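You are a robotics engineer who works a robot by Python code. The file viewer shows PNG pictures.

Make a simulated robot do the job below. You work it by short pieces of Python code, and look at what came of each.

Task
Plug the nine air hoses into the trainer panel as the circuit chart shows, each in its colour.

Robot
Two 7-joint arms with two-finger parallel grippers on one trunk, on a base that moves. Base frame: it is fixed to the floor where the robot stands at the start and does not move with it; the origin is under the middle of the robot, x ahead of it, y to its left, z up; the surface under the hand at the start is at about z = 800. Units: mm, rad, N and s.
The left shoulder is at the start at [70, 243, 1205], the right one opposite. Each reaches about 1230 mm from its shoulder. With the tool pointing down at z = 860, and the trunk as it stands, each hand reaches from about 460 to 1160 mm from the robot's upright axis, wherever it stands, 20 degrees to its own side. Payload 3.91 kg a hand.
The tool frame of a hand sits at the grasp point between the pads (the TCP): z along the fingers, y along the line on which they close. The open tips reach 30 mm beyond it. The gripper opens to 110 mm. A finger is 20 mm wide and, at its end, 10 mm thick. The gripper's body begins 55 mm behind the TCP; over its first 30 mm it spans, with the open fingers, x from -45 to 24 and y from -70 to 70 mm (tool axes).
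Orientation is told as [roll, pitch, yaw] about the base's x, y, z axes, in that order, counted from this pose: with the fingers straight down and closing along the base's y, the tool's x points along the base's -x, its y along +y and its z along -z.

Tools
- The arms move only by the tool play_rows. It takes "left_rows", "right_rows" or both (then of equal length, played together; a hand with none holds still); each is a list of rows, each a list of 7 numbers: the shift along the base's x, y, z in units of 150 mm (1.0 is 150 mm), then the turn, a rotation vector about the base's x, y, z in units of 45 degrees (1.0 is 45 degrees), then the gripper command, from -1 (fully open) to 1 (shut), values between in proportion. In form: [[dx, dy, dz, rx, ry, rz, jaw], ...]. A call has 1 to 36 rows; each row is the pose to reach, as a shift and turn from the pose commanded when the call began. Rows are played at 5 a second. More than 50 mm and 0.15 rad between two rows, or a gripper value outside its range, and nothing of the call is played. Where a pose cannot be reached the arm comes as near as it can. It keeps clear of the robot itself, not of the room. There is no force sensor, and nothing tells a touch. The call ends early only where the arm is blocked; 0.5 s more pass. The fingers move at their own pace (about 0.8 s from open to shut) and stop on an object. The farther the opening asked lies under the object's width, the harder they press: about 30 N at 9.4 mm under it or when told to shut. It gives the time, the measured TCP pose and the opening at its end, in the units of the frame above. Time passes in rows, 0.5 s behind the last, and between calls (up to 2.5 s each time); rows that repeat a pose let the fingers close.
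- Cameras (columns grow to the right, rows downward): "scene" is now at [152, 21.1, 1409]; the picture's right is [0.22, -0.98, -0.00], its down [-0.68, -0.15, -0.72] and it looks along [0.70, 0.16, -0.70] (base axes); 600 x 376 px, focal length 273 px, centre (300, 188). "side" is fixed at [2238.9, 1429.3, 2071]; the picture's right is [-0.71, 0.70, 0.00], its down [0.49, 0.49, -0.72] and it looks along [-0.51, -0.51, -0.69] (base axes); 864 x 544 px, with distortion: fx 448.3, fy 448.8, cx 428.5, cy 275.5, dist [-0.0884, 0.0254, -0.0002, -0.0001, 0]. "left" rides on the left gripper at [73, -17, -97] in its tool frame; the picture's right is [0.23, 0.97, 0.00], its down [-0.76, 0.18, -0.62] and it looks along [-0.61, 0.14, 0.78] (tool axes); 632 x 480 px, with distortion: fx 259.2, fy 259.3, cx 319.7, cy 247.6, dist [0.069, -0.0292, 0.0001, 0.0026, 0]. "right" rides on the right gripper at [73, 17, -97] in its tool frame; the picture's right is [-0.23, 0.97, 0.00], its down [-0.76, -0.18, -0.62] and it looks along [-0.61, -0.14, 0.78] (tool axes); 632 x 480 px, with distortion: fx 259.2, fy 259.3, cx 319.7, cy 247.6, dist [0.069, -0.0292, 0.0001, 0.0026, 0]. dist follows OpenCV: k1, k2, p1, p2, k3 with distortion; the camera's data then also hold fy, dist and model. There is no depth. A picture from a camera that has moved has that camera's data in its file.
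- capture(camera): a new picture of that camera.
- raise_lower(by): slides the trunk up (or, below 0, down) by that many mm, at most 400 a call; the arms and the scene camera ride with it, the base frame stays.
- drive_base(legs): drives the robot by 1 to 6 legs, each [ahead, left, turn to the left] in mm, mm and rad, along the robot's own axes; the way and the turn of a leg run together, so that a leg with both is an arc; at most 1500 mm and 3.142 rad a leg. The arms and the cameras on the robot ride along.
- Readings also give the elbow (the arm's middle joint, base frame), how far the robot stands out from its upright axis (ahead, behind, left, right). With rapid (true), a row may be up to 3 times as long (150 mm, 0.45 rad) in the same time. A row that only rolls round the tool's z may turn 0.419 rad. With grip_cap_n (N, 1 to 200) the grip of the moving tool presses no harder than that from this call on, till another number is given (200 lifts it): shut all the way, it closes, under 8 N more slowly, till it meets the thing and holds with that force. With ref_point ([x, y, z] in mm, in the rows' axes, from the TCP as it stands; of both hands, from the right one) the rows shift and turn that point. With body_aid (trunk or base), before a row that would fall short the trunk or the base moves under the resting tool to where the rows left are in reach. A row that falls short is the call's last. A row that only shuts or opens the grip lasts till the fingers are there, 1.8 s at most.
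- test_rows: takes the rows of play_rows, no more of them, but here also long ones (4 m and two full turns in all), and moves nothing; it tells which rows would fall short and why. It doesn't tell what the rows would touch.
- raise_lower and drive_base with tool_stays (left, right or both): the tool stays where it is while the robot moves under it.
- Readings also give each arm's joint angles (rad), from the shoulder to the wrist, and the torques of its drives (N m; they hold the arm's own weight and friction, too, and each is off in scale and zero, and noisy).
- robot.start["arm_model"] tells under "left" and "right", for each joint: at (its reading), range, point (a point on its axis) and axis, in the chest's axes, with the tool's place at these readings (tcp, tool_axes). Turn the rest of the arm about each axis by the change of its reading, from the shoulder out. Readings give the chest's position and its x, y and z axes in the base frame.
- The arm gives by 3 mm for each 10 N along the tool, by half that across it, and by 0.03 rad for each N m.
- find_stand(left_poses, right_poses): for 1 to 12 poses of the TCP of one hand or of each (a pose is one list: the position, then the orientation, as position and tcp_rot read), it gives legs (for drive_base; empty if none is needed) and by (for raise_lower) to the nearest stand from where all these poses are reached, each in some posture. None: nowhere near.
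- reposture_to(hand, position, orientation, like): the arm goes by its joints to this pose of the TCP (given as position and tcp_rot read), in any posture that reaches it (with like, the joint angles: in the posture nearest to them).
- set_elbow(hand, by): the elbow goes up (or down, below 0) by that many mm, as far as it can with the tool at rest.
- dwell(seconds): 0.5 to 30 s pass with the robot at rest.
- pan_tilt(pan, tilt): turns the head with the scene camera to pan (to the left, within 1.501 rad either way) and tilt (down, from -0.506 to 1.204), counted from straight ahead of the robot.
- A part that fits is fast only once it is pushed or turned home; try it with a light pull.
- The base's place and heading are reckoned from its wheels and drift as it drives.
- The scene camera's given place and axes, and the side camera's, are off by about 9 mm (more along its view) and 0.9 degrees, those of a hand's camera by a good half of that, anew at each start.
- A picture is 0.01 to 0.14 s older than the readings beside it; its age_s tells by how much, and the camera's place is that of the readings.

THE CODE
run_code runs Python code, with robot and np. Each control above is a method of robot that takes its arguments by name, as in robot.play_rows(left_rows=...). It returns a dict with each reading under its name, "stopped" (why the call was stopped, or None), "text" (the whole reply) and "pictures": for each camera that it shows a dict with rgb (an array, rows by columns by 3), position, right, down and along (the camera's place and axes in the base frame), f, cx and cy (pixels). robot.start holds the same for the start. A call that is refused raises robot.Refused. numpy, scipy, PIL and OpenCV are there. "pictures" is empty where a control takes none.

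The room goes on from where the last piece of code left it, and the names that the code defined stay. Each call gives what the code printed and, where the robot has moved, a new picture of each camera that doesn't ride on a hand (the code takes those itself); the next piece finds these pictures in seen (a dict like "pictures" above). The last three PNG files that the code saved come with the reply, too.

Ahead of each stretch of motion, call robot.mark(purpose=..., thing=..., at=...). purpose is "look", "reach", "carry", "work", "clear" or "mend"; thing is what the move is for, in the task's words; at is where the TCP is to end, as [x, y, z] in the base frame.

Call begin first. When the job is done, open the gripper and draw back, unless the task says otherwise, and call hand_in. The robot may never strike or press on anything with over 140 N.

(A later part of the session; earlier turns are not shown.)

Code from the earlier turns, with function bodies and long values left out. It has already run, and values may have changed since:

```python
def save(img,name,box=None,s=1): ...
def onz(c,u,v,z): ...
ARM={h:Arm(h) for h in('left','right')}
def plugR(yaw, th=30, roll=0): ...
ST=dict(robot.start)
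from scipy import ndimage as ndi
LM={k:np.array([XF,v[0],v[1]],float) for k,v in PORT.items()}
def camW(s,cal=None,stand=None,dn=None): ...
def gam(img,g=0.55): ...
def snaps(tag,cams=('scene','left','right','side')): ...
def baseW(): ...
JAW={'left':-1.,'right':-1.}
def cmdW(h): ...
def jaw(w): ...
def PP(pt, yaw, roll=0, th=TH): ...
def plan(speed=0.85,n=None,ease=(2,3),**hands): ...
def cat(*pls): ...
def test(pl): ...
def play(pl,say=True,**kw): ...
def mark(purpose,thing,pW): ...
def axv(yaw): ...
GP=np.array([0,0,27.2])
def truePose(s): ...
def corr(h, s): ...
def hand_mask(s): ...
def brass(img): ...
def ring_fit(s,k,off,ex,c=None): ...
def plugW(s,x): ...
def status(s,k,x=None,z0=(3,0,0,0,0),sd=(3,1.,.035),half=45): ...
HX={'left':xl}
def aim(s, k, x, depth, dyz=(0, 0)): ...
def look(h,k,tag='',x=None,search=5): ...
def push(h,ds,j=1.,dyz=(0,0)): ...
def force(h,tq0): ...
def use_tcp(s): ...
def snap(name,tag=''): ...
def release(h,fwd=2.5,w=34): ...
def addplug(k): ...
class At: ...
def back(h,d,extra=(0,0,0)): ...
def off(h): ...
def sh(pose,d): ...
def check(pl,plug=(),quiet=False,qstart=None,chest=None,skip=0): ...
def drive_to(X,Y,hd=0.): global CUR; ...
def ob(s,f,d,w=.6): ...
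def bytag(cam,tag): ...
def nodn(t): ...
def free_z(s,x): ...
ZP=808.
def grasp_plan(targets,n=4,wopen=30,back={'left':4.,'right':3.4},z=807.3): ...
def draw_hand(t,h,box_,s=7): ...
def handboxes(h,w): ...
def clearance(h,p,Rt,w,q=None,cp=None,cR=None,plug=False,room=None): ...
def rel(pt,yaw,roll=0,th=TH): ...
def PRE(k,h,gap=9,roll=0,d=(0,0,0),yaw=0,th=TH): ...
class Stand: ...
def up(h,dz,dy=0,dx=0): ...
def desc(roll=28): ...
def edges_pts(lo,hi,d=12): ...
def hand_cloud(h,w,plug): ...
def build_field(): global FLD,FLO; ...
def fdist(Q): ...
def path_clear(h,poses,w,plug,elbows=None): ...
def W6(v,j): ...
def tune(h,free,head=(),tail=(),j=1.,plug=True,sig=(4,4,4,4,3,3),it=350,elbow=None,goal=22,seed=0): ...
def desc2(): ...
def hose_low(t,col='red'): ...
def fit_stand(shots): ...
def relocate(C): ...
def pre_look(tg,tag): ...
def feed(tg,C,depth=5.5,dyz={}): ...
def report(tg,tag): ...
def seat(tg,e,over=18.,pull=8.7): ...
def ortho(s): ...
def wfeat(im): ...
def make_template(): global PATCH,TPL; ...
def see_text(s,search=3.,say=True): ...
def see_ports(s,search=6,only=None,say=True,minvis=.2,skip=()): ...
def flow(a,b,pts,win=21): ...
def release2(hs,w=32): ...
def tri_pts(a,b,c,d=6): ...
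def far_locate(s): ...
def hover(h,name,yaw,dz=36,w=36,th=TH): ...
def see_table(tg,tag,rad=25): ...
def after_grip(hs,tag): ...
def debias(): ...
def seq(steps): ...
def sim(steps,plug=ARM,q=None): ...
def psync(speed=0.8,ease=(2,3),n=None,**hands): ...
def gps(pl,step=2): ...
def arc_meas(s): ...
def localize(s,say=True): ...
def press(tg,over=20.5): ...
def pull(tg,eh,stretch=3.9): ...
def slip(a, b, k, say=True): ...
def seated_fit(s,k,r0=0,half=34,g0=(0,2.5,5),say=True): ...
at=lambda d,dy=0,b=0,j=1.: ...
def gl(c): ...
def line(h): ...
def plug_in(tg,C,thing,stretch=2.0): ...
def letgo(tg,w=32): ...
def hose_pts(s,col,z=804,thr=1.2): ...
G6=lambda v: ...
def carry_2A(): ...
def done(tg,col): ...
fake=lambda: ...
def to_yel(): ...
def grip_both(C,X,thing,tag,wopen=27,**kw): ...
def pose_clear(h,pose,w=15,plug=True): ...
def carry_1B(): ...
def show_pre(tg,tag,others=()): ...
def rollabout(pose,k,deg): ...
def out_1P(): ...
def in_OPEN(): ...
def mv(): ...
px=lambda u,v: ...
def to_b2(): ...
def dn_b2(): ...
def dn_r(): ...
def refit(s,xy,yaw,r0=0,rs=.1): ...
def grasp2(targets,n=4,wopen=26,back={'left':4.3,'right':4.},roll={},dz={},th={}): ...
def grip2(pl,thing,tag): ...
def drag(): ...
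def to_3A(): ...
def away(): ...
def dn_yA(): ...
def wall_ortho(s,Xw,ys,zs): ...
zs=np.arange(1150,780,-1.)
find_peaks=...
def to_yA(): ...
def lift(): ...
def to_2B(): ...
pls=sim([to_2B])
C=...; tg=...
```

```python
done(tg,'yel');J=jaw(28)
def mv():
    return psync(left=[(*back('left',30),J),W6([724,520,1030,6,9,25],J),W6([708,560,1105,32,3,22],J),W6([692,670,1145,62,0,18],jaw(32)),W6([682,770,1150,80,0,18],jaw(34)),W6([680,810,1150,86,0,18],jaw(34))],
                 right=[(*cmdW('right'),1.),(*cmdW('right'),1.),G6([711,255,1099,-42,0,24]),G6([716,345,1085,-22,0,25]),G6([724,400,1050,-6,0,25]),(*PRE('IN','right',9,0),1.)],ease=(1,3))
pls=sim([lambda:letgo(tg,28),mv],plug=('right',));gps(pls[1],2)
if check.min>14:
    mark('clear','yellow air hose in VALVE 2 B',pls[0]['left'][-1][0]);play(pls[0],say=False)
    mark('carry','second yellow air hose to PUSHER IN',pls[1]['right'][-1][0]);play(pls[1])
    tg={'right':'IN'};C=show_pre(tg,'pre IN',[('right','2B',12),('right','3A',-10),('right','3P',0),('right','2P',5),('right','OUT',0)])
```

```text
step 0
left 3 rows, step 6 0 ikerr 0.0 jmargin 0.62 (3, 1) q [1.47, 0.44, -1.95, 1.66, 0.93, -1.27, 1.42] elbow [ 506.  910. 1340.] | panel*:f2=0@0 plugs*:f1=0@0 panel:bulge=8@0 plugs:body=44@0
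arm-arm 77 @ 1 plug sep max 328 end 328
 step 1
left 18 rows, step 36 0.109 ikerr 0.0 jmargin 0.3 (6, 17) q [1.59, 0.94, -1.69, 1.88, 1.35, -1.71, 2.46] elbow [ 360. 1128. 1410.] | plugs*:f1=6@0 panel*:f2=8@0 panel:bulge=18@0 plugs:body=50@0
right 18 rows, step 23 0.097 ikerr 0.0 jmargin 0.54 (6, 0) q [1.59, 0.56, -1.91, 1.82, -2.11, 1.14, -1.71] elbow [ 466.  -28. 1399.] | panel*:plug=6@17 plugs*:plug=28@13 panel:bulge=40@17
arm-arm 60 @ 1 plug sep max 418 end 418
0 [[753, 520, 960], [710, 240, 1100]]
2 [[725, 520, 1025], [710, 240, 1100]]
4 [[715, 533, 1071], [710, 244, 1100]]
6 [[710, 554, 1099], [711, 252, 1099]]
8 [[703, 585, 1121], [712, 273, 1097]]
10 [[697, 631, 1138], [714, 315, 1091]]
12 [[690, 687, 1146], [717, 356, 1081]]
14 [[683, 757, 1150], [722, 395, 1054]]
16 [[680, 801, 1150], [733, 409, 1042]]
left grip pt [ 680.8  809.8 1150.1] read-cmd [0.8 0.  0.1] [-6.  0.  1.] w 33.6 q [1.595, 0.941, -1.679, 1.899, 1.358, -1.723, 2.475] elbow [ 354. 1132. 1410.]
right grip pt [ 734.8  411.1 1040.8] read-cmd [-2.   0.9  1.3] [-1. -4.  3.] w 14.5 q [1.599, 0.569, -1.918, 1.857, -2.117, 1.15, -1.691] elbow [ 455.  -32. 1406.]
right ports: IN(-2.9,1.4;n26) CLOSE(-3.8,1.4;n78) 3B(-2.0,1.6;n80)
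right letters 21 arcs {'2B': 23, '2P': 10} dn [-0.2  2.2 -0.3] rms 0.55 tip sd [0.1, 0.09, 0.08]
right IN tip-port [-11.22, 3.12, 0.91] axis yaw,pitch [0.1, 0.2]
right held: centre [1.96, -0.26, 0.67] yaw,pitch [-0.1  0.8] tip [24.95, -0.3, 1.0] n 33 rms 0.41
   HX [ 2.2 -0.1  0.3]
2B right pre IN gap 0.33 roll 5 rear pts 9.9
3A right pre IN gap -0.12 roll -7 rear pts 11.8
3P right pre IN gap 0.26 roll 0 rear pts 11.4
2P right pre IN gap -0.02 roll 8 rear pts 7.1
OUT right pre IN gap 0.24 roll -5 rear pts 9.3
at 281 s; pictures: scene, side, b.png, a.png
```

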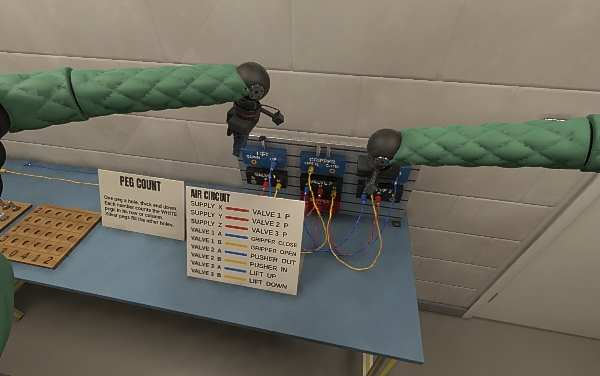

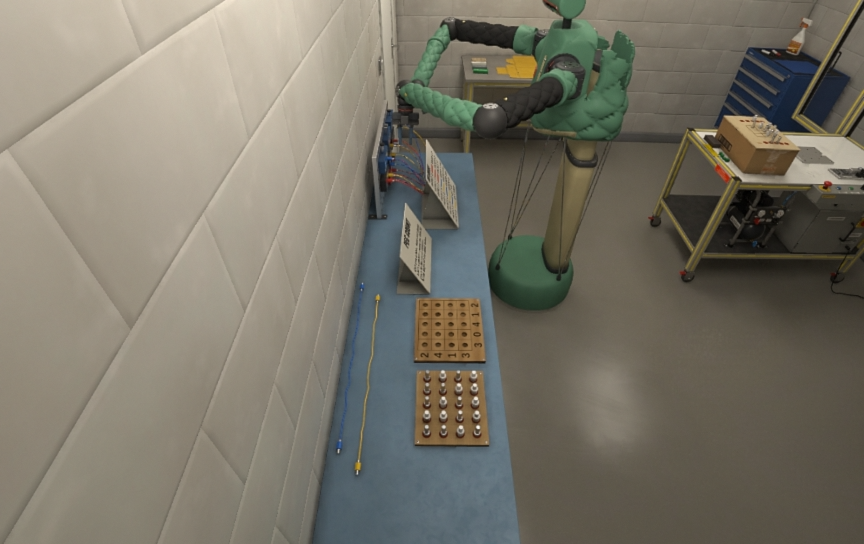

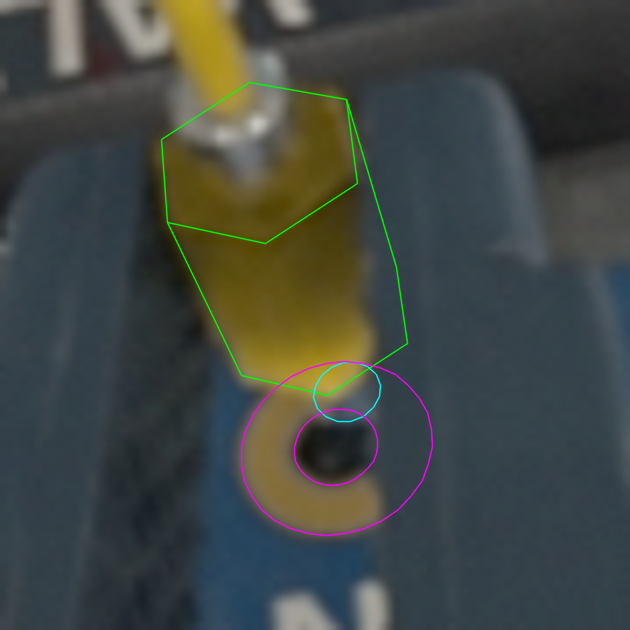

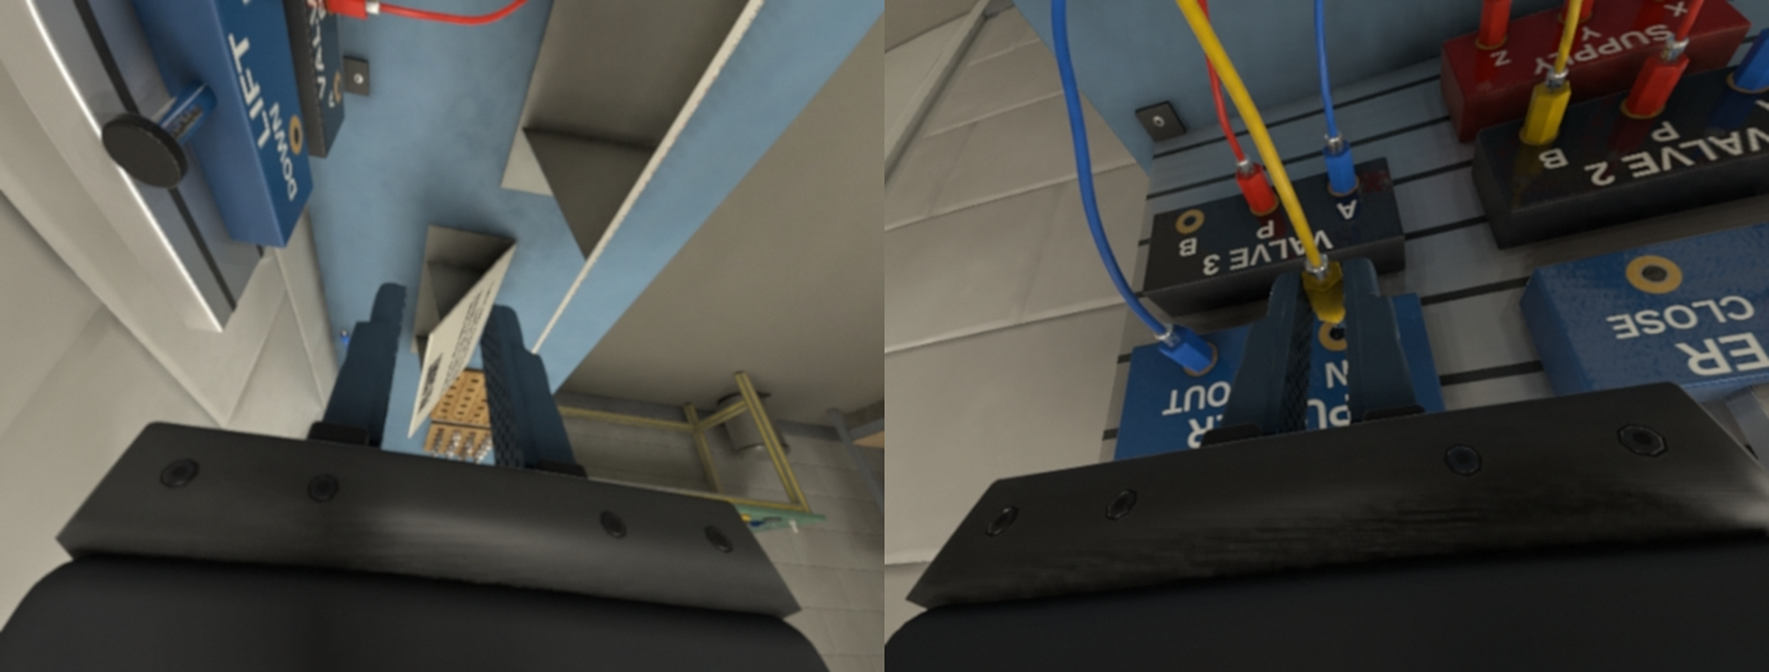

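```python
HX['right'][2]=0.45
e=plug_in(tg,C,'yellow air hose into PUSHER IN')
```

```text
right ports: CLOSE(-4.1,2.3;n74) 3B(-0.8,2.1;n80)
right letters 18 arcs {'OUT': 2, 'IN': 11, '3P': 2, '2B': 23, '2P': 6} dn [-0.9  1.6 -0.2] rms 0.52 tip sd [0.09, 0.09, 0.07]
right IN tip-port [3.64, 0.14, 0.38] axis yaw,pitch [0.1, 0.1]
   commanded depth 5.5 F [ 5.1 -0.8 -2.3] w 14.5
right ports: CLOSE(-4.0,2.0;n71) 3B(-1.5,1.8;n80)
right letters 15 arcs {'3P': 3, '2B': 23, '2P': 7} dn [-0.4  1.8 -0.3] rms 0.6 tip sd [0.1, 0.1, 0.08]
right IN tip-port [12.5, 0.2, 0.03] axis yaw,pitch [0.1, -0.9]
   commanded depth 20.5 F [21.5  1.8 -4.3] w 14.5
right ports: CLOSE(-3.1,2.6;n68) 3B(0.4,2.6;n80)
right letters 16 arcs {'OUT': 1, '2B': 24, '2P': 6} dn [-1.3  1.  -0.2] rms 0.7 tip sd [0.09, 0.1, 0.08]
right IN tip-port [12.53, 0.2, -0.06] axis yaw,pitch [0.1, -0.2]
   commanded depth 10.5 F [-4.2 -1.7 -1.8] w 14.5
  ==> right IN home 12.5 after pull 12.53 stretch 2.03
at 284 s; pictures: scene, side, b.png
```

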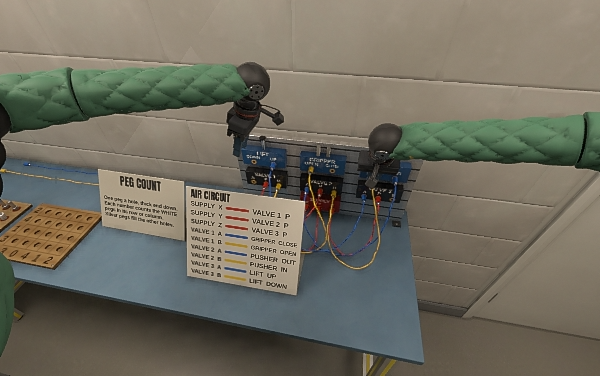

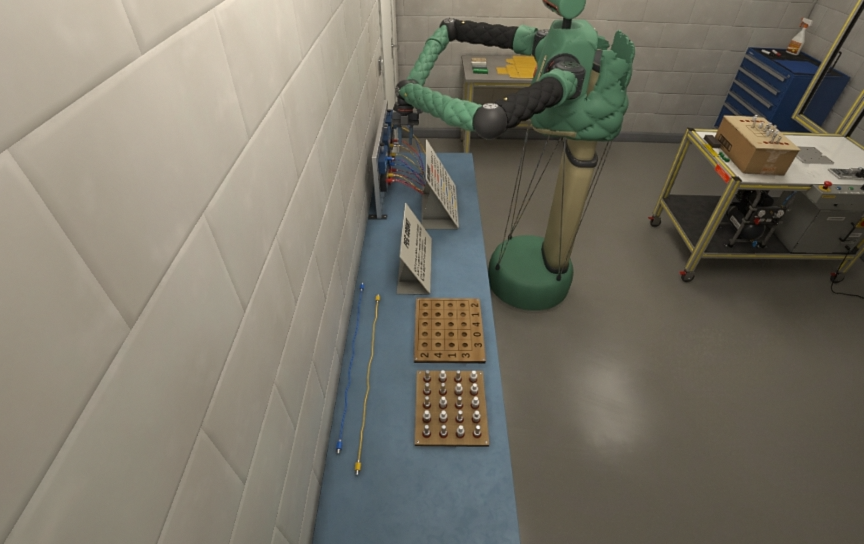

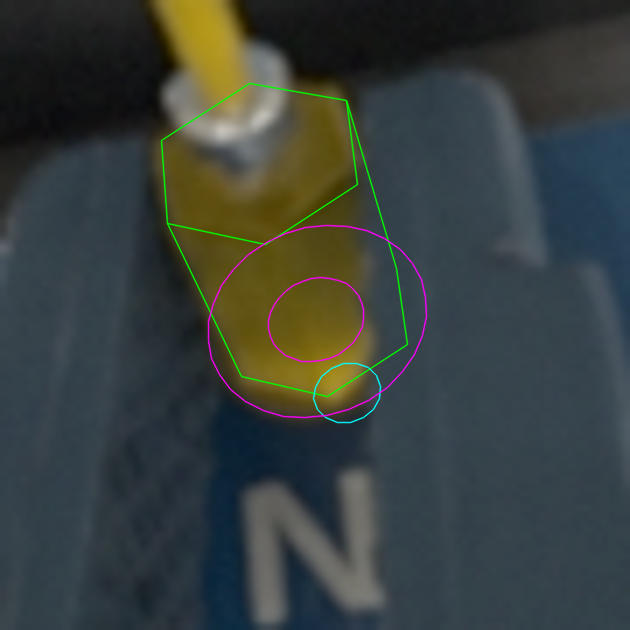

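```python
done(tg,'yel');J=jaw(28);LM['bluFL']=np.array([832,1999,808.])
def away():
    return psync(right=[(*back('right',30),J),W6([720,405,1105,-10,0,24],J),W6([690,350,1145,-42,0,20],J),W6([665,250,1160,-72,0,16],jaw(30)),W6([660,160,1160,-90,0,12],jaw(30))],
                 left=[(*cmdW('left'),JAW['left']),W6([678,810,1151,86,0,17],jaw(32)),W6([672,808,1154,87,0,16],jaw(32)),W6([668,806,1158,88,0,14],jaw(30)),W6([665,805,1160,89,0,12],jaw(30))],ease=(1,2))
pls=sim([lambda:letgo(tg,28),away],plug=())
plz=cat(*pls);qs=check(plz,quiet=True);gR,gL=LM['bluFR'],LM['bluFL']
RLS={'left':-14,'right':18}
def lean(h,g,b,w,th=10):
    yaw=90 if h=='left' else -90;R_=plugR(yaw,0,RLS[h]);return (*PP(np.array([g[0],g[1],808.])-axv(yaw)*4-R_[:,2]*b,yaw,RLS[h],th),jaw(w))
def to_bF(): return plan(left=[W6([775,gL[1]-4,1000,90,-10,11],jaw(30)),lean('left',gL,38,28)],right=[W6([775,gR[1]+4,1000,-90,13,11],jaw(30)),lean('right',gR,38,28)])
def dn_bF(): return plan(left=[lean('left',gL,2,21)],right=[lean('right',gR,2,21)])
def sh_bF(): return plan(left=[W6([800,gL[1]-8,807.3,90,0,25],1.)],right=[W6([800,gR[1]+8,807.3,-90,0,25],1.)])
def lift(): return psync(left=[(*up('left',50,-6,-3),1.),G6([775,1980,1010,88,0,22]),G6([745,1965,1190,82,0,16])],right=[(*up('right',50,6,-3),1.),G6([775,1362,1010,-88,0,22]),G6([745,1375,1190,-82,0,16])])
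with Stand(plz,qs,0,1660):
    print(cmdW('left')[0],cmdW('right')[0])
    p2=sim([to_bF,dn_bF,sh_bF,lift],plug=());plz2=cat(*p2);qs2=check(plz2,quiet=True)
    with Stand(plz2,qs2,-60,680):
        print(cmdW('left')[0],cmdW('right')[0])
        for rl in(-60,-45,-30,-15,0,8,16): print(rl,pose_clear('left',PRE('1A','left',7,rl)),pose_clear('left',PRE('1A','left',-12,rl),28,False))
        print(pose_clear('right',PRE('CLOSE','right',8,0)),pose_clear('right',PRE('CLOSE','right',-12,0),28,False))
```

```text
step 0
right 3 rows, step 6 0 ikerr 0.0 jmargin 0.66 (3, 1) q [1.58, 0.55, -1.91, 1.76, -2.08, 1.12, -1.76] elbow [ 466.  -20. 1399.] | panel*:f1=0@0 plugs*:f1=0@0 panel:bulge=14@0
arm-arm 212 @ 1 plug sep max 426 end 426
 step 1
left 17 rows, step 1 0.013 ikerr 0.0 jmargin 0.29 (6, 0) q [1.58, 0.97, -1.64, 1.9, 1.43, -1.68, 2.5] elbow [ 345. 1144. 1405.] | 
right 17 rows, step 35 0.11 ikerr 0.0 jmargin 0.39 (6, 13) q [1.68, 0.92, -1.78, 1.89, -1.67, 1.61, -0.62] elbow [ 339. -173. 1438.] | plugs*:f1=5@0 panel*:f1=6@0 panel:bulge=33@0
arm-arm 191 @ 3 plug sep max 645 end 645
[ 739.8 1987.9 1186.6] [ 745.  1354.2 1186.6]
 step 0
left 11 rows, step 38 0.046 ikerr 0.0 jmargin 0.36 (6, 0) q [1.24, 0.82, -1.77, 1.59, 0.98, -1.14, 2.59] elbow [ 449. 2274. 1269.] | wall:body=16@10 wall*:g2=24@10
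right 11 rows, step 38 0.061 ikerr 0.0 jmargin 0.43 (6, 0) q [1.32, 0.78, -1.9, 1.61, -2.21, 1.06, -0.43] elbow [ 466. 1061. 1292.] | wall:body=19@10 wall*:f1=21@10 peg:body=38@7
arm-arm 380 @ 0 plug sep max 649 end 649
 step 1
left 4 rows, step 14 0.0 ikerr 0.0 jmargin 0.42 (7, 0) q [1.21, 0.78, -1.78, 1.52, 0.97, -1.09, 2.58] elbow [ 456. 2259. 1252.] | wall:body=7@3 wall*:g2=18@3
right 4 rows, step 14 0.0 ikerr 0.0 jmargin 0.65 (5, 3) q [1.28, 0.75, -1.91, 1.54, -2.21, 1.02, -0.44] elbow [ 474. 1077. 1274.] | wall:body=8@3 wall*:f1=14@3 peg:fore=32@3
arm-arm 392 @ 3 plug sep max 649 end 649
 step 2
left 6 rows, step 8 0.102 ikerr 0.0 jmargin 0.43 (7, 0) q [1.25, 0.67, -1.85, 1.45, 1.07, -1.42, 2.54] elbow [ 497. 2211. 1252.] | wall:body=8@0 wall*:g2=22@0
right 6 rows, step 9 0.117 ikerr 0.0 jmargin 0.59 (3, 5) q [1.32, 0.62, -1.97, 1.45, -2.0, 1.37, -0.55] elbow [ 516. 1132. 1277.] | wall:body=8@0 wall*:g1=18@0 peg:fore=35@0
arm-arm 328 @ 5 plug sep max 648 end 641
 step 3
left 14 rows, step 34 0.03 ikerr 0.0 jmargin 0.27 (6, 13) q [1.62, 0.91, -1.65, 1.92, 1.41, -1.74, 2.43] elbow [ 439. 2307. 1421.] | wall:body=19@0 wall*:g2=48@0
right 14 rows, step 34 0.03 ikerr 0.0 jmargin 0.34 (6, 13) q [1.72, 0.87, -1.78, 1.91, -1.68, 1.67, -0.68] elbow [ 448. 1029. 1456.] | wall:body=19@0 wall*:g1=48@0 peg:fore=56@0
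arm-arm 305 @ 13 plug sep max 637 end 590
[ 684.   977.6 1216.1] [ 684.   402.4 1216.1]
-60 {'plug-panel': 4, 'f1-panel': 22, 'f2-panel': 22, 'wrist-chart': 22, 'wrist-peg': 25, 'cam-chart': 26, 'g2-panel': 30, 'g1-panel': 30, 'f2-plugs': 31, 'plug-plugs': 32} {'f1-panel': 3, 'f2-panel': 3, 'g2-panel': 11, 'g1-panel': 11, 'wrist-peg': 19, 'f2-plugs': 25, 'body-panel': 33}
-45 {'plug-panel': 4, 'wrist-chart': 13, 'cam-chart': 18, 'f2-panel': 22, 'f1-panel': 22, 'f2-plugs': 28, 'g1-panel': 30, 'g2-panel': 30, 'plug-plugs': 32} {'f2-panel': 3, 'f1-panel': 3, 'g1-panel': 11, 'g2-panel': 11, 'f2-plugs': 19, 'bulge-panel': 25, 'body-panel': 27, 'wrist-chart': 31}
-30 {'plug-panel': 4, 'cam-chart': 13, 'f1-panel': 22, 'f2-panel': 22, 'f2-plugs': 25, 'wrist-chart': 30, 'g2-panel': 30, 'g1-panel': 30, 'plug-plugs': 32, 'bulge-panel': 32} {'f2-panel': 3, 'f1-panel': 3, 'g2-panel': 11, 'g1-panel': 11, 'bulge-panel': 13, 'f2-plugs': 16, 'body-panel': 27, 'g2-plugs': 29, 'cam-chart': 30}
-15 {'plug-panel': 4, 'cam-chart': 11, 'f2-panel': 22, 'f1-panel': 22, 'f2-plugs': 24, 'g2-plugs': 28, 'g2-panel': 30, 'g1-panel': 30, 'plug-plugs': 32, 'bulge-panel': 32} {'f1-panel': 3, 'f2-panel': 4, 'g2-panel': 11, 'g1-panel': 11, 'bulge-panel': 13, 'f2-plugs': 15, 'g2-plugs': 21, 'body-panel': 27, 'cam-chart': 27}
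0 {'plug-panel': 4, 'cam-chart': 12, 'f1-panel': 22, 'f2-panel': 22, 'g2-plugs': 22, 'f2-plugs': 23, 'body-plugs': 26, 'g1-panel': 30, 'g2-panel': 30, 'plug-plugs': 32, 'bulge-panel': 32} {'f1-panel': 4, 'f2-panel': 4, 'g1-panel': 11, 'g2-panel': 11, 'g2-plugs': 13, 'bulge-panel': 13, 'f2-plugs': 16, 'body-plugs': 23, 'body-panel': 27, 'cam-chart': 28}
8 {'plug-panel': 4, 'body-plugs': 13, 'cam-chart': 14, 'g2-plugs': 19, 'f2-plugs': 22, 'f1-panel': 22, 'f2-panel': 22, 'bulge-plugs': 27, 'g2-panel': 30, 'g1-panel': 30, 'plug-plugs': 32, 'bulge-panel': 32} {'f1-panel': 3, 'f2-panel': 4, 'g2-plugs': 9, 'g2-panel': 11, 'g1-panel': 11, 'body-plugs': 12, 'bulge-panel': 13, 'f2-plugs': 15, 'bulge-plugs': 24, 'body-panel': 27, 'cam-chart': 30}
16 {'plug-panel': 4, 'body-plugs': 8, 'bulge-plugs': 13, 'g2-plugs': 16, 'cam-chart': 16, 'f2-plugs': 20, 'f2-panel': 22, 'f1-panel': 22, 'g1-panel': 30, 'g2-panel': 30, 'bulge-panel': 32, 'plug-plugs': 32} {'body-plugs': 0, 'f2-panel': 3, 'f1-panel': 4, 'g2-plugs': 7, 'bulge-plugs': 8, 'g1-panel': 11, 'g2-panel': 11, 'f2-plugs': 13, 'bulge-panel': 13, 'wrist-plugs': 26, 'body-panel': 27, 'cam-chart': 33}
{'plug-panel': 5, 'f1-panel': 23, 'f2-panel': 23, 'g1-panel': 31, 'g2-panel': 31} {'f1-panel': 3, 'f2-panel': 3, 'g1-panel': 11, 'g2-panel': 11, 'bulge-panel': 20, 'body-panel': 31, 'g1-plugs': 34}
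at 284 s; pictures: none, as the robot has not moved
```

```python
mark('clear','yellow air hose in PUSHER IN',pls[1]['right'][-1][0]);play(plz,say=False)
mark('reach','third blue air hose',[740,1988,1186]);drive_to(0,1660)
C=snaps('stand bF')
far_locate(C['scene']);print(baseW())
for h,uvs in(('left',[]),('right',[])): pass
rows=[]
for s,ys in[(C['left'],np.arange(2250,1950,-1.)),(C['scene'],np.arange(2250,1950,-1.)),(C['right'],np.arange(1350,1050,-1.)),(C['scene'],np.arange(1500,1200,-1.))]:
    im=wall_ortho(s,873,ys,zs);rows.append(im)
    g_=im[...,1].astype(float);g_[g_==0]=np.nan;pr=np.nanmedian(g_,1);pr=np.nan_to_num(pr,nan=np.nanmean(pr));hp=ndi.gaussian_filter1d(pr,2)-ndi.gaussian_filter1d(pr,10)
    print(s['cam'],camW(s)['position'].round(),'bright',zs[find_peaks(hp,height=1.5)[0]],'dark',zs[find_peaks(-hp,height=1.5)[0]])
save(np.hstack([C['left']['rgb'],C['right']['rgb']]),'b.png')
```

```text
leg [70.913, 1177.326, 0.016]
base (array([  -8.8, 1661.1]), np.float64(0.037085026933456056)) stopped None
match 0.982
stand: base [  -4.  1655.3] 1.16 moved [  4.8  -5.8 -16.8] max res 0.7 [[0.0, -0.0, 0.0]]
match 0.983
stand: base [  -3.9 1655.4] 1.14 moved [ 0.   0.1 -0.3] max res 0.0 [[0.0, 0.0, 0.0]]
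(array([  -3.9, 1655.4]), np.float64(0.019956999280795418))
left [ 741. 1908. 1265.] bright [1107.  903.  839.  823.] dark [1115.  914.  797.]
scene [ 138. 1685. 1618.] bright [1125. 1109.  923.  905.  825.] dark [1116. 1099.  914.  805.  794.]
right [ 753. 1459. 1266.] bright [1128. 1108.  904.  827.] dark [1136. 1115. 1097.  915.  888.  798.  792.  783.]
scene [ 138. 1685. 1618.] bright [1108.  922.  904.  843.  823.] dark [1115.  912.  893.  795.]
at 296 s; pictures: scene, side, b.png
```

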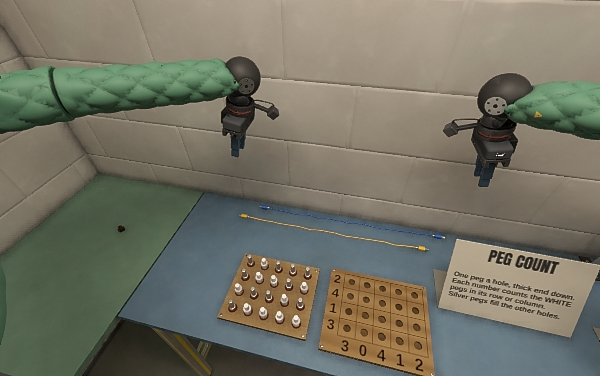

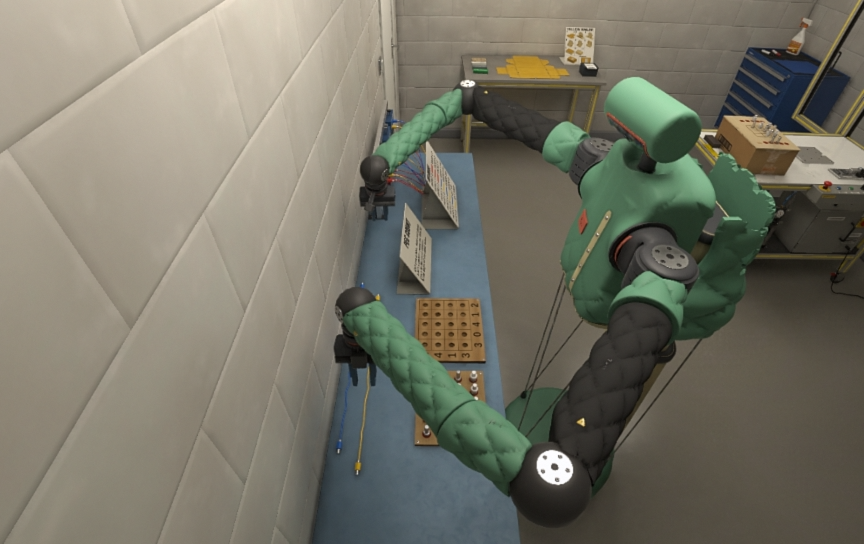

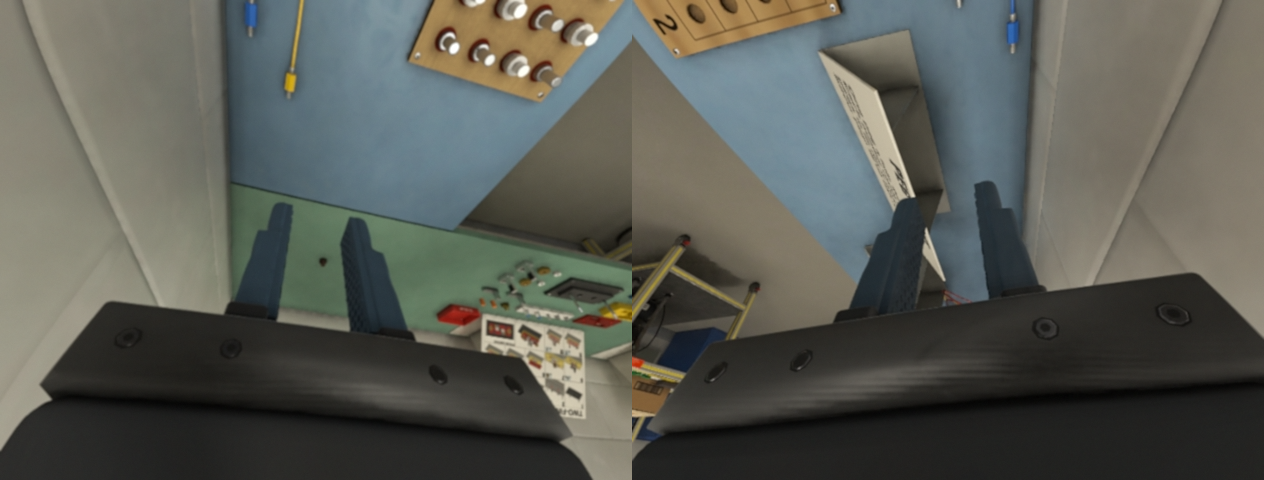

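```python
print(onz(camW(C['left']),250,14,ZP),onz(camW(C['right']),1013-632,32,ZP))
pls=sim([to_bF],plug=())
if check.min>12:
    mark('reach','third blue air hose',pls[0]['right'][-1][0]);play(pls[0])
    C,X=see_table({'left':('blu',gL,90),'right':('blu',gR,-90)},'hover bF')
```

```text
[ 832.7 2003.3  808. ] [ 839.1 1340.6  808. ]
 step 0
left 11 rows, step 39 0.046 ikerr 0.0 jmargin 0.37 (6, 0) q [1.25, 0.78, -1.78, 1.55, 1.0, -1.13, 2.56] elbow [ 441. 2265. 1270.] | wall:body=16@10 wall*:g2=24@10
right 11 rows, step 39 0.061 ikerr 0.0 jmargin 0.42 (6, 0) q [1.31, 0.8, -1.9, 1.6, -2.2, 1.06, -0.44] elbow [ 463. 1064. 1293.] | wall:body=19@10 wall*:f1=21@10 peg:body=39@7
arm-arm 379 @ 0 plug sep max 649 end 649
left grip pt [ 822.7 1994.8  845.3] read-cmd [-0.1 -0.4  0.4] [5. 1. 1.] w 28.6 q [1.257, 0.792, -1.78, 1.58, 0.986, -1.138, 2.58] elbow [ 434. 2270. 1273.]
right grip pt [ 826.6 1346.4  845.4] read-cmd [0.3 0.2 1.3] [ 6. -1. -1.] w 29.0 q [1.312, 0.815, -1.883, 1.632, -2.217, 1.07, -0.421] elbow [ 455. 1055. 1293.]
left blu plug at [ 830.9 2004.1  808. ] yaw 90.3 roll 1 n 57 rms 0.44
right blu plug at [ 838.8 1341.8  808. ] yaw -90.2 roll -46 n 54 rms 0.46
at 299 s; pictures: scene, side, a.png, b.png
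```

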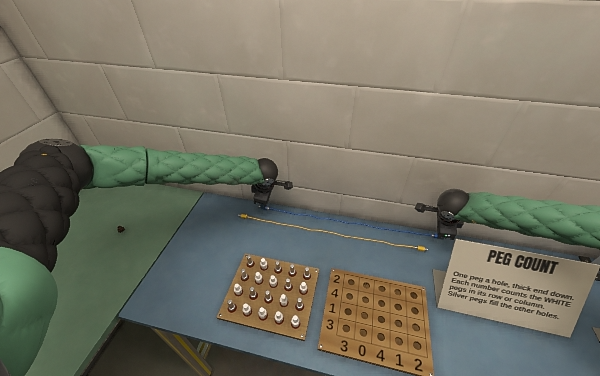

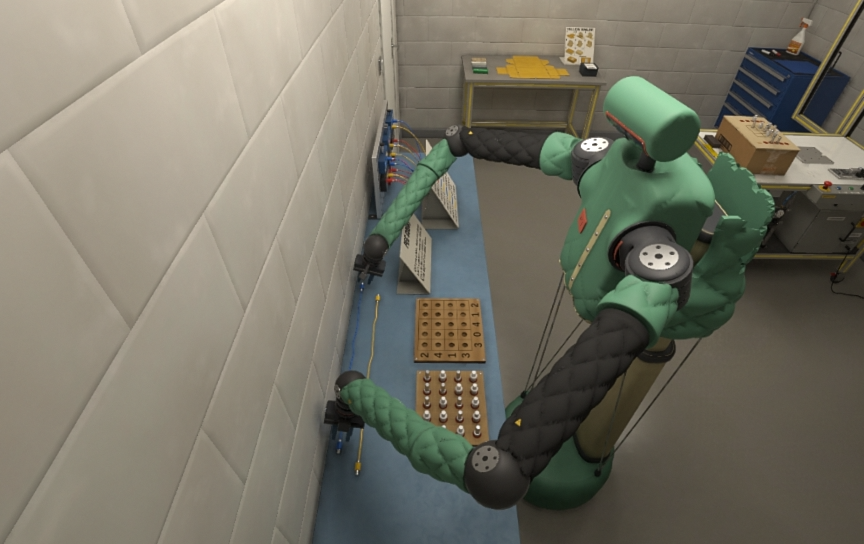

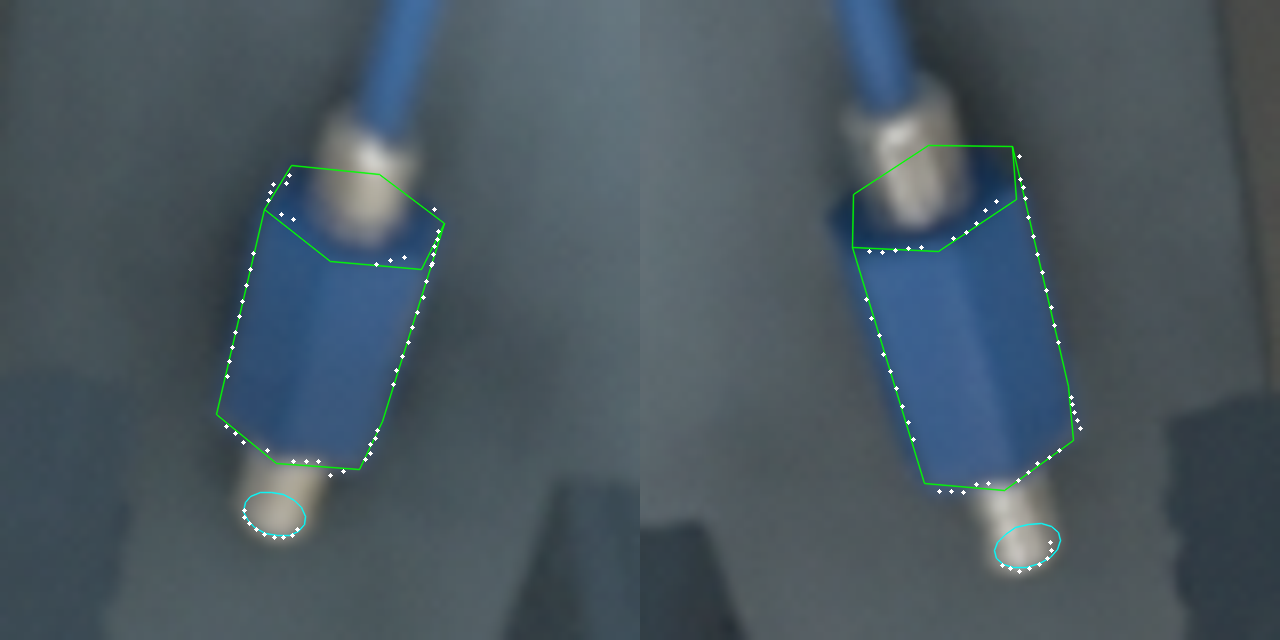

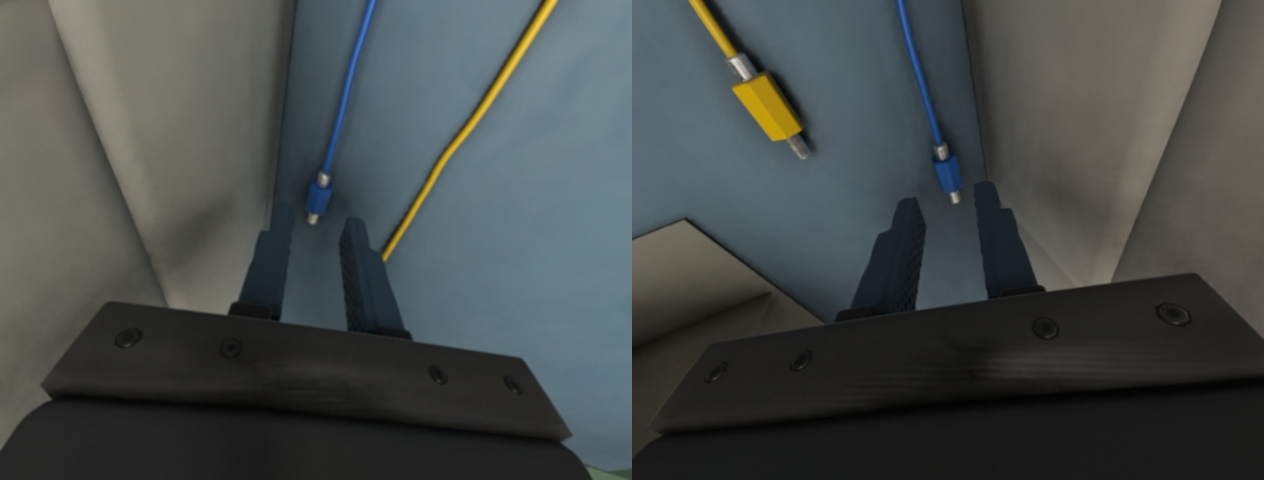

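```python
gL2=X['left'][:3].copy();gR2=X['right'][:3].copy();gR2[0]-=.5
cf={h:corr(h,C[h]) for h in ARM}
tl=cf['left'](lean('left',gL2,1.4,21)[:2]);tr=cf['right'](lean('right',gR2,2.2,21)[:2])
def a_(): return cat(plan(n=4,ease=(1,2),left=[(*tl,jaw(21))],right=[(*tr,jaw(21))]),{'left':[(*tl,jaw(21)),(*tl,1.)],'right':[(*tr,jaw(21)),(*tr,1.)]})
def b_(): return plan(n=5,ease=(1,2),left=[(*cf['left'](PP([815,gL2[1]-6,812.5],90,-8,10)),1.),(*cf['left'](PP([800,gL2[1]-8,810.2],90,0,10)),1.)],right=[(*cf['right'](PP([819,gR2[1]+6,813.5],-90,10,10)),1.),(*cf['right'](PP([802,gR2[1]+8,811],-90,0,10)),1.)])
pls=sim([a_,b_],plug=())
mark('reach','third blue air hose',tr[0]);play(pls[0]);
if min(ST[h+'_gripper_width'] for h in ARM)>9:
    mark('carry','third blue air hose, off the wall for a square grip',pls[1]['right'][-1][0]);play(pls[1])
C=snaps('shifted bF');save(gam(np.hstack([C['left']['rgb'],C['right']['rgb']])),'b.png',None,1.4)
```

```text
step 0
left 6 rows, step 15 0.002 ikerr 0.0 jmargin 0.45 (7, 0) q [1.21, 0.75, -1.79, 1.48, 0.99, -1.07, 2.54] elbow [ 444. 2251. 1253.] | wall:body=8@3 wall*:g2=19@3
right 6 rows, step 15 0.002 ikerr 0.0 jmargin 0.65 (5, 3) q [1.27, 0.76, -1.89, 1.52, -2.21, 1.02, -0.45] elbow [ 472. 1078. 1271.] | wall:body=8@4 wall*:f1=14@4 peg:fore=31@3
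arm-arm 393 @ 0 plug sep max 655 end 655
 step 1
left 5 rows, step 8 0.07 ikerr 0.0 jmargin 0.48 (7, 0) q [1.23, 0.72, -1.79, 1.43, 1.23, -1.22, 2.39] elbow [ 456. 2239. 1256.] | wall:body=11@0 wall*:g2=27@0
right 5 rows, step 9 0.09 ikerr 0.0 jmargin 0.67 (3, 1) q [1.29, 0.72, -1.89, 1.45, -1.88, 1.19, -0.68] elbow [ 486. 1094. 1276.] | wall:body=10@0 wall*:g1=23@0 peg:fore=36@0
arm-arm 390 @ 4 plug sep max 653 end 646
right grip pt [ 837.1 1346.4  811. ] read-cmd [-0.2  1.   2.2] [-1.  0. -3.] w 12.8 q [1.285, 0.77, -1.901, 1.553, -2.224, 1.031, -0.426] elbow [ 466. 1070. 1277.]
left grip pt [ 829.8 1997.7  809.6] read-cmd [-0.9 -2.7  0.7] [-1.  1.  0.] w 12.8 q [1.227, 0.766, -1.794, 1.511, 0.984, -1.082, 2.566] elbow [ 438. 2259. 1257.]
left grip pt [ 797.8 1994.   810.3] read-cmd [-2.3 -2.5  0.5] [ 4.  0. -0.] w 12.8 q [1.236, 0.74, -1.78, 1.471, 1.208, -1.239, 2.414] elbow [ 448. 2248. 1262.]
right grip pt [ 800.5 1350.5  810.8] read-cmd [-1.2  1.   1.1] [3. 1. 2.] w 12.8 q [1.302, 0.74, -1.887, 1.494, -1.887, 1.196, -0.663] elbow [ 478. 1085. 1282.]
at 303 s; pictures: scene, side, b.png
```

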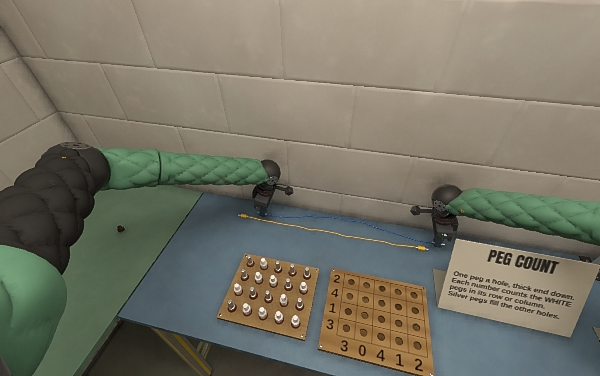

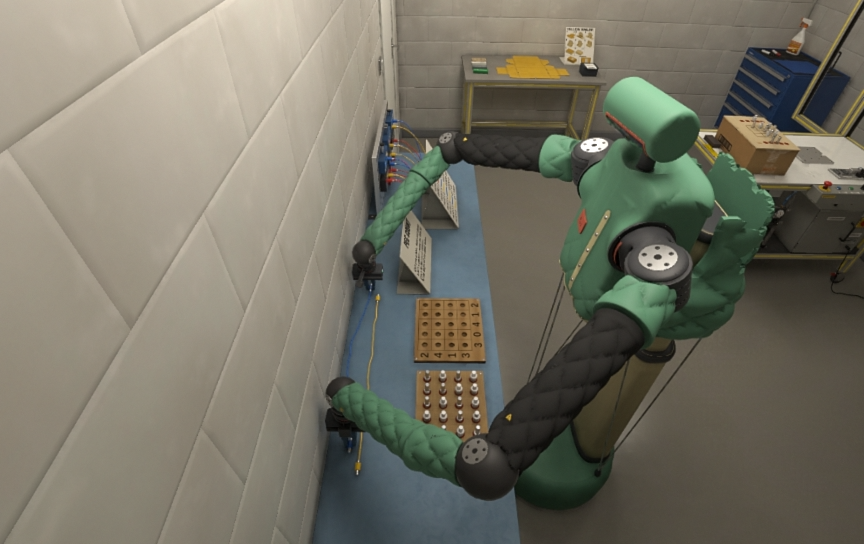

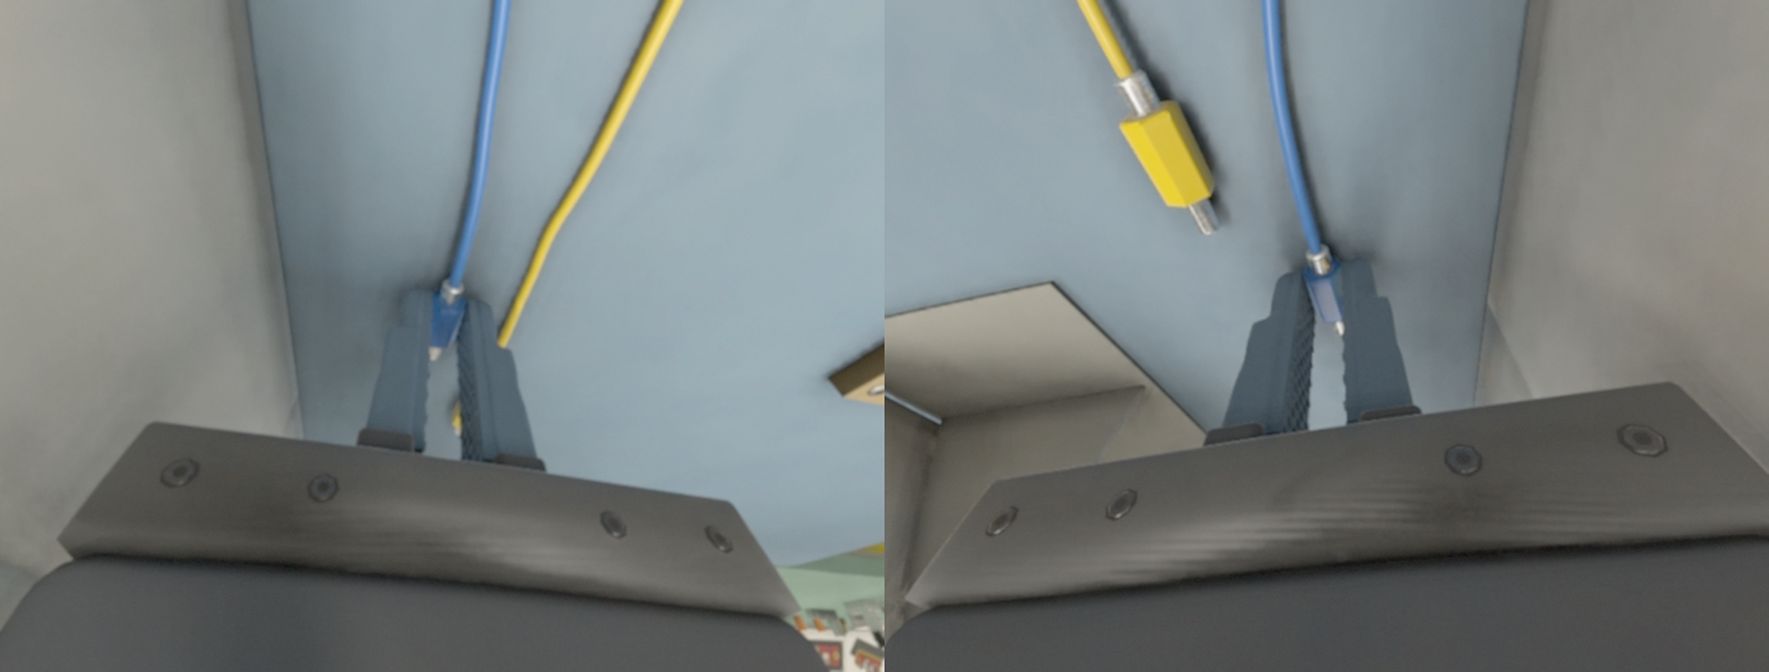

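```python
cf={h:corr(h,C[h]) for h in ARM};gp={h:truePose(C[h])[0]+truePose(C[h])[1]@GP for h in ARM};print(gp)
pl=cat({h:[(*cmdW(h),jaw(24))] for h in ARM},plan(n=3,ease=(1,1),left=[(*cf['left'](PP([gp['left'][0],gp['left'][1]+.5,810],90,0,25)),jaw(24))],right=[(*cf['right'](PP([gp['right'][0],gp['right'][1],810],-90,0,25)),jaw(24))]))
for h in ARM: pl[h]=[(p_,R_,jaw(24)) for p_,R_,j_ in pl[h]]
check(pl);mark('reach','third blue air hose, square grip',pl['right'][-1][0]);play(pl)
C=snaps('regrip bF');X={};os_=[]
for h,yaw in(('left',90),('right',-90)):
    X[h],o=refit(C[h],gp[h][:2]+axv(yaw)[:2]*5,yaw,0,.3);os_.append(o)
save(np.hstack(os_),'a.png');save(gam(np.hstack([C['left']['rgb'],C['right']['rgb']])),'b.png')
```

```text
{'left': array([ 797.8, 1994. ,  810.3]), 'right': array([ 800.5, 1350.5,  810.8])}
left 4 rows, step 3 0.131 ikerr 0.0 jmargin 0.49 (7, 3) q [1.26, 0.64, -1.87, 1.41, 1.09, -1.4, 2.51] elbow [ 485. 2204. 1257.] | wall:body=18@3 wall*:g2=43@3
right 4 rows, step 4 0.13 ikerr 0.0 jmargin 0.59 (3, 3) q [1.32, 0.63, -1.98, 1.43, -1.99, 1.37, -0.56] elbow [ 516. 1134. 1278.] | wall:body=17@0 wall*:g1=42@0 peg:fore=50@3
arm-arm 335 @ 3 plug sep max 647 end 647
right grip pt [ 801.6 1348.8  808.4] read-cmd [-0.1 -0.7 -0.4] [4. 1. 2.] w 24.0 q [1.328, 0.648, -1.972, 1.468, -2.004, 1.368, -0.541] elbow [ 511. 1125. 1285.]
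left grip pt [ 800.5 1995.2  811. ] read-cmd [ 0.4 -1.7  1.6] [ 1. -3. -1.] w 23.9 q [1.272, 0.654, -1.874, 1.452, 1.079, -1.407, 2.536] elbow [ 480. 2208. 1264.]
left plug at [ 797.  2001.2  808. ] yaw 93.3 roll -4 n 49 rms 0.55
right plug at [ 798.5 1346.   808. ] yaw -94.0 roll -2 n 57 rms 0.49
at 304 s; pictures: scene, side, a.png, b.png
```

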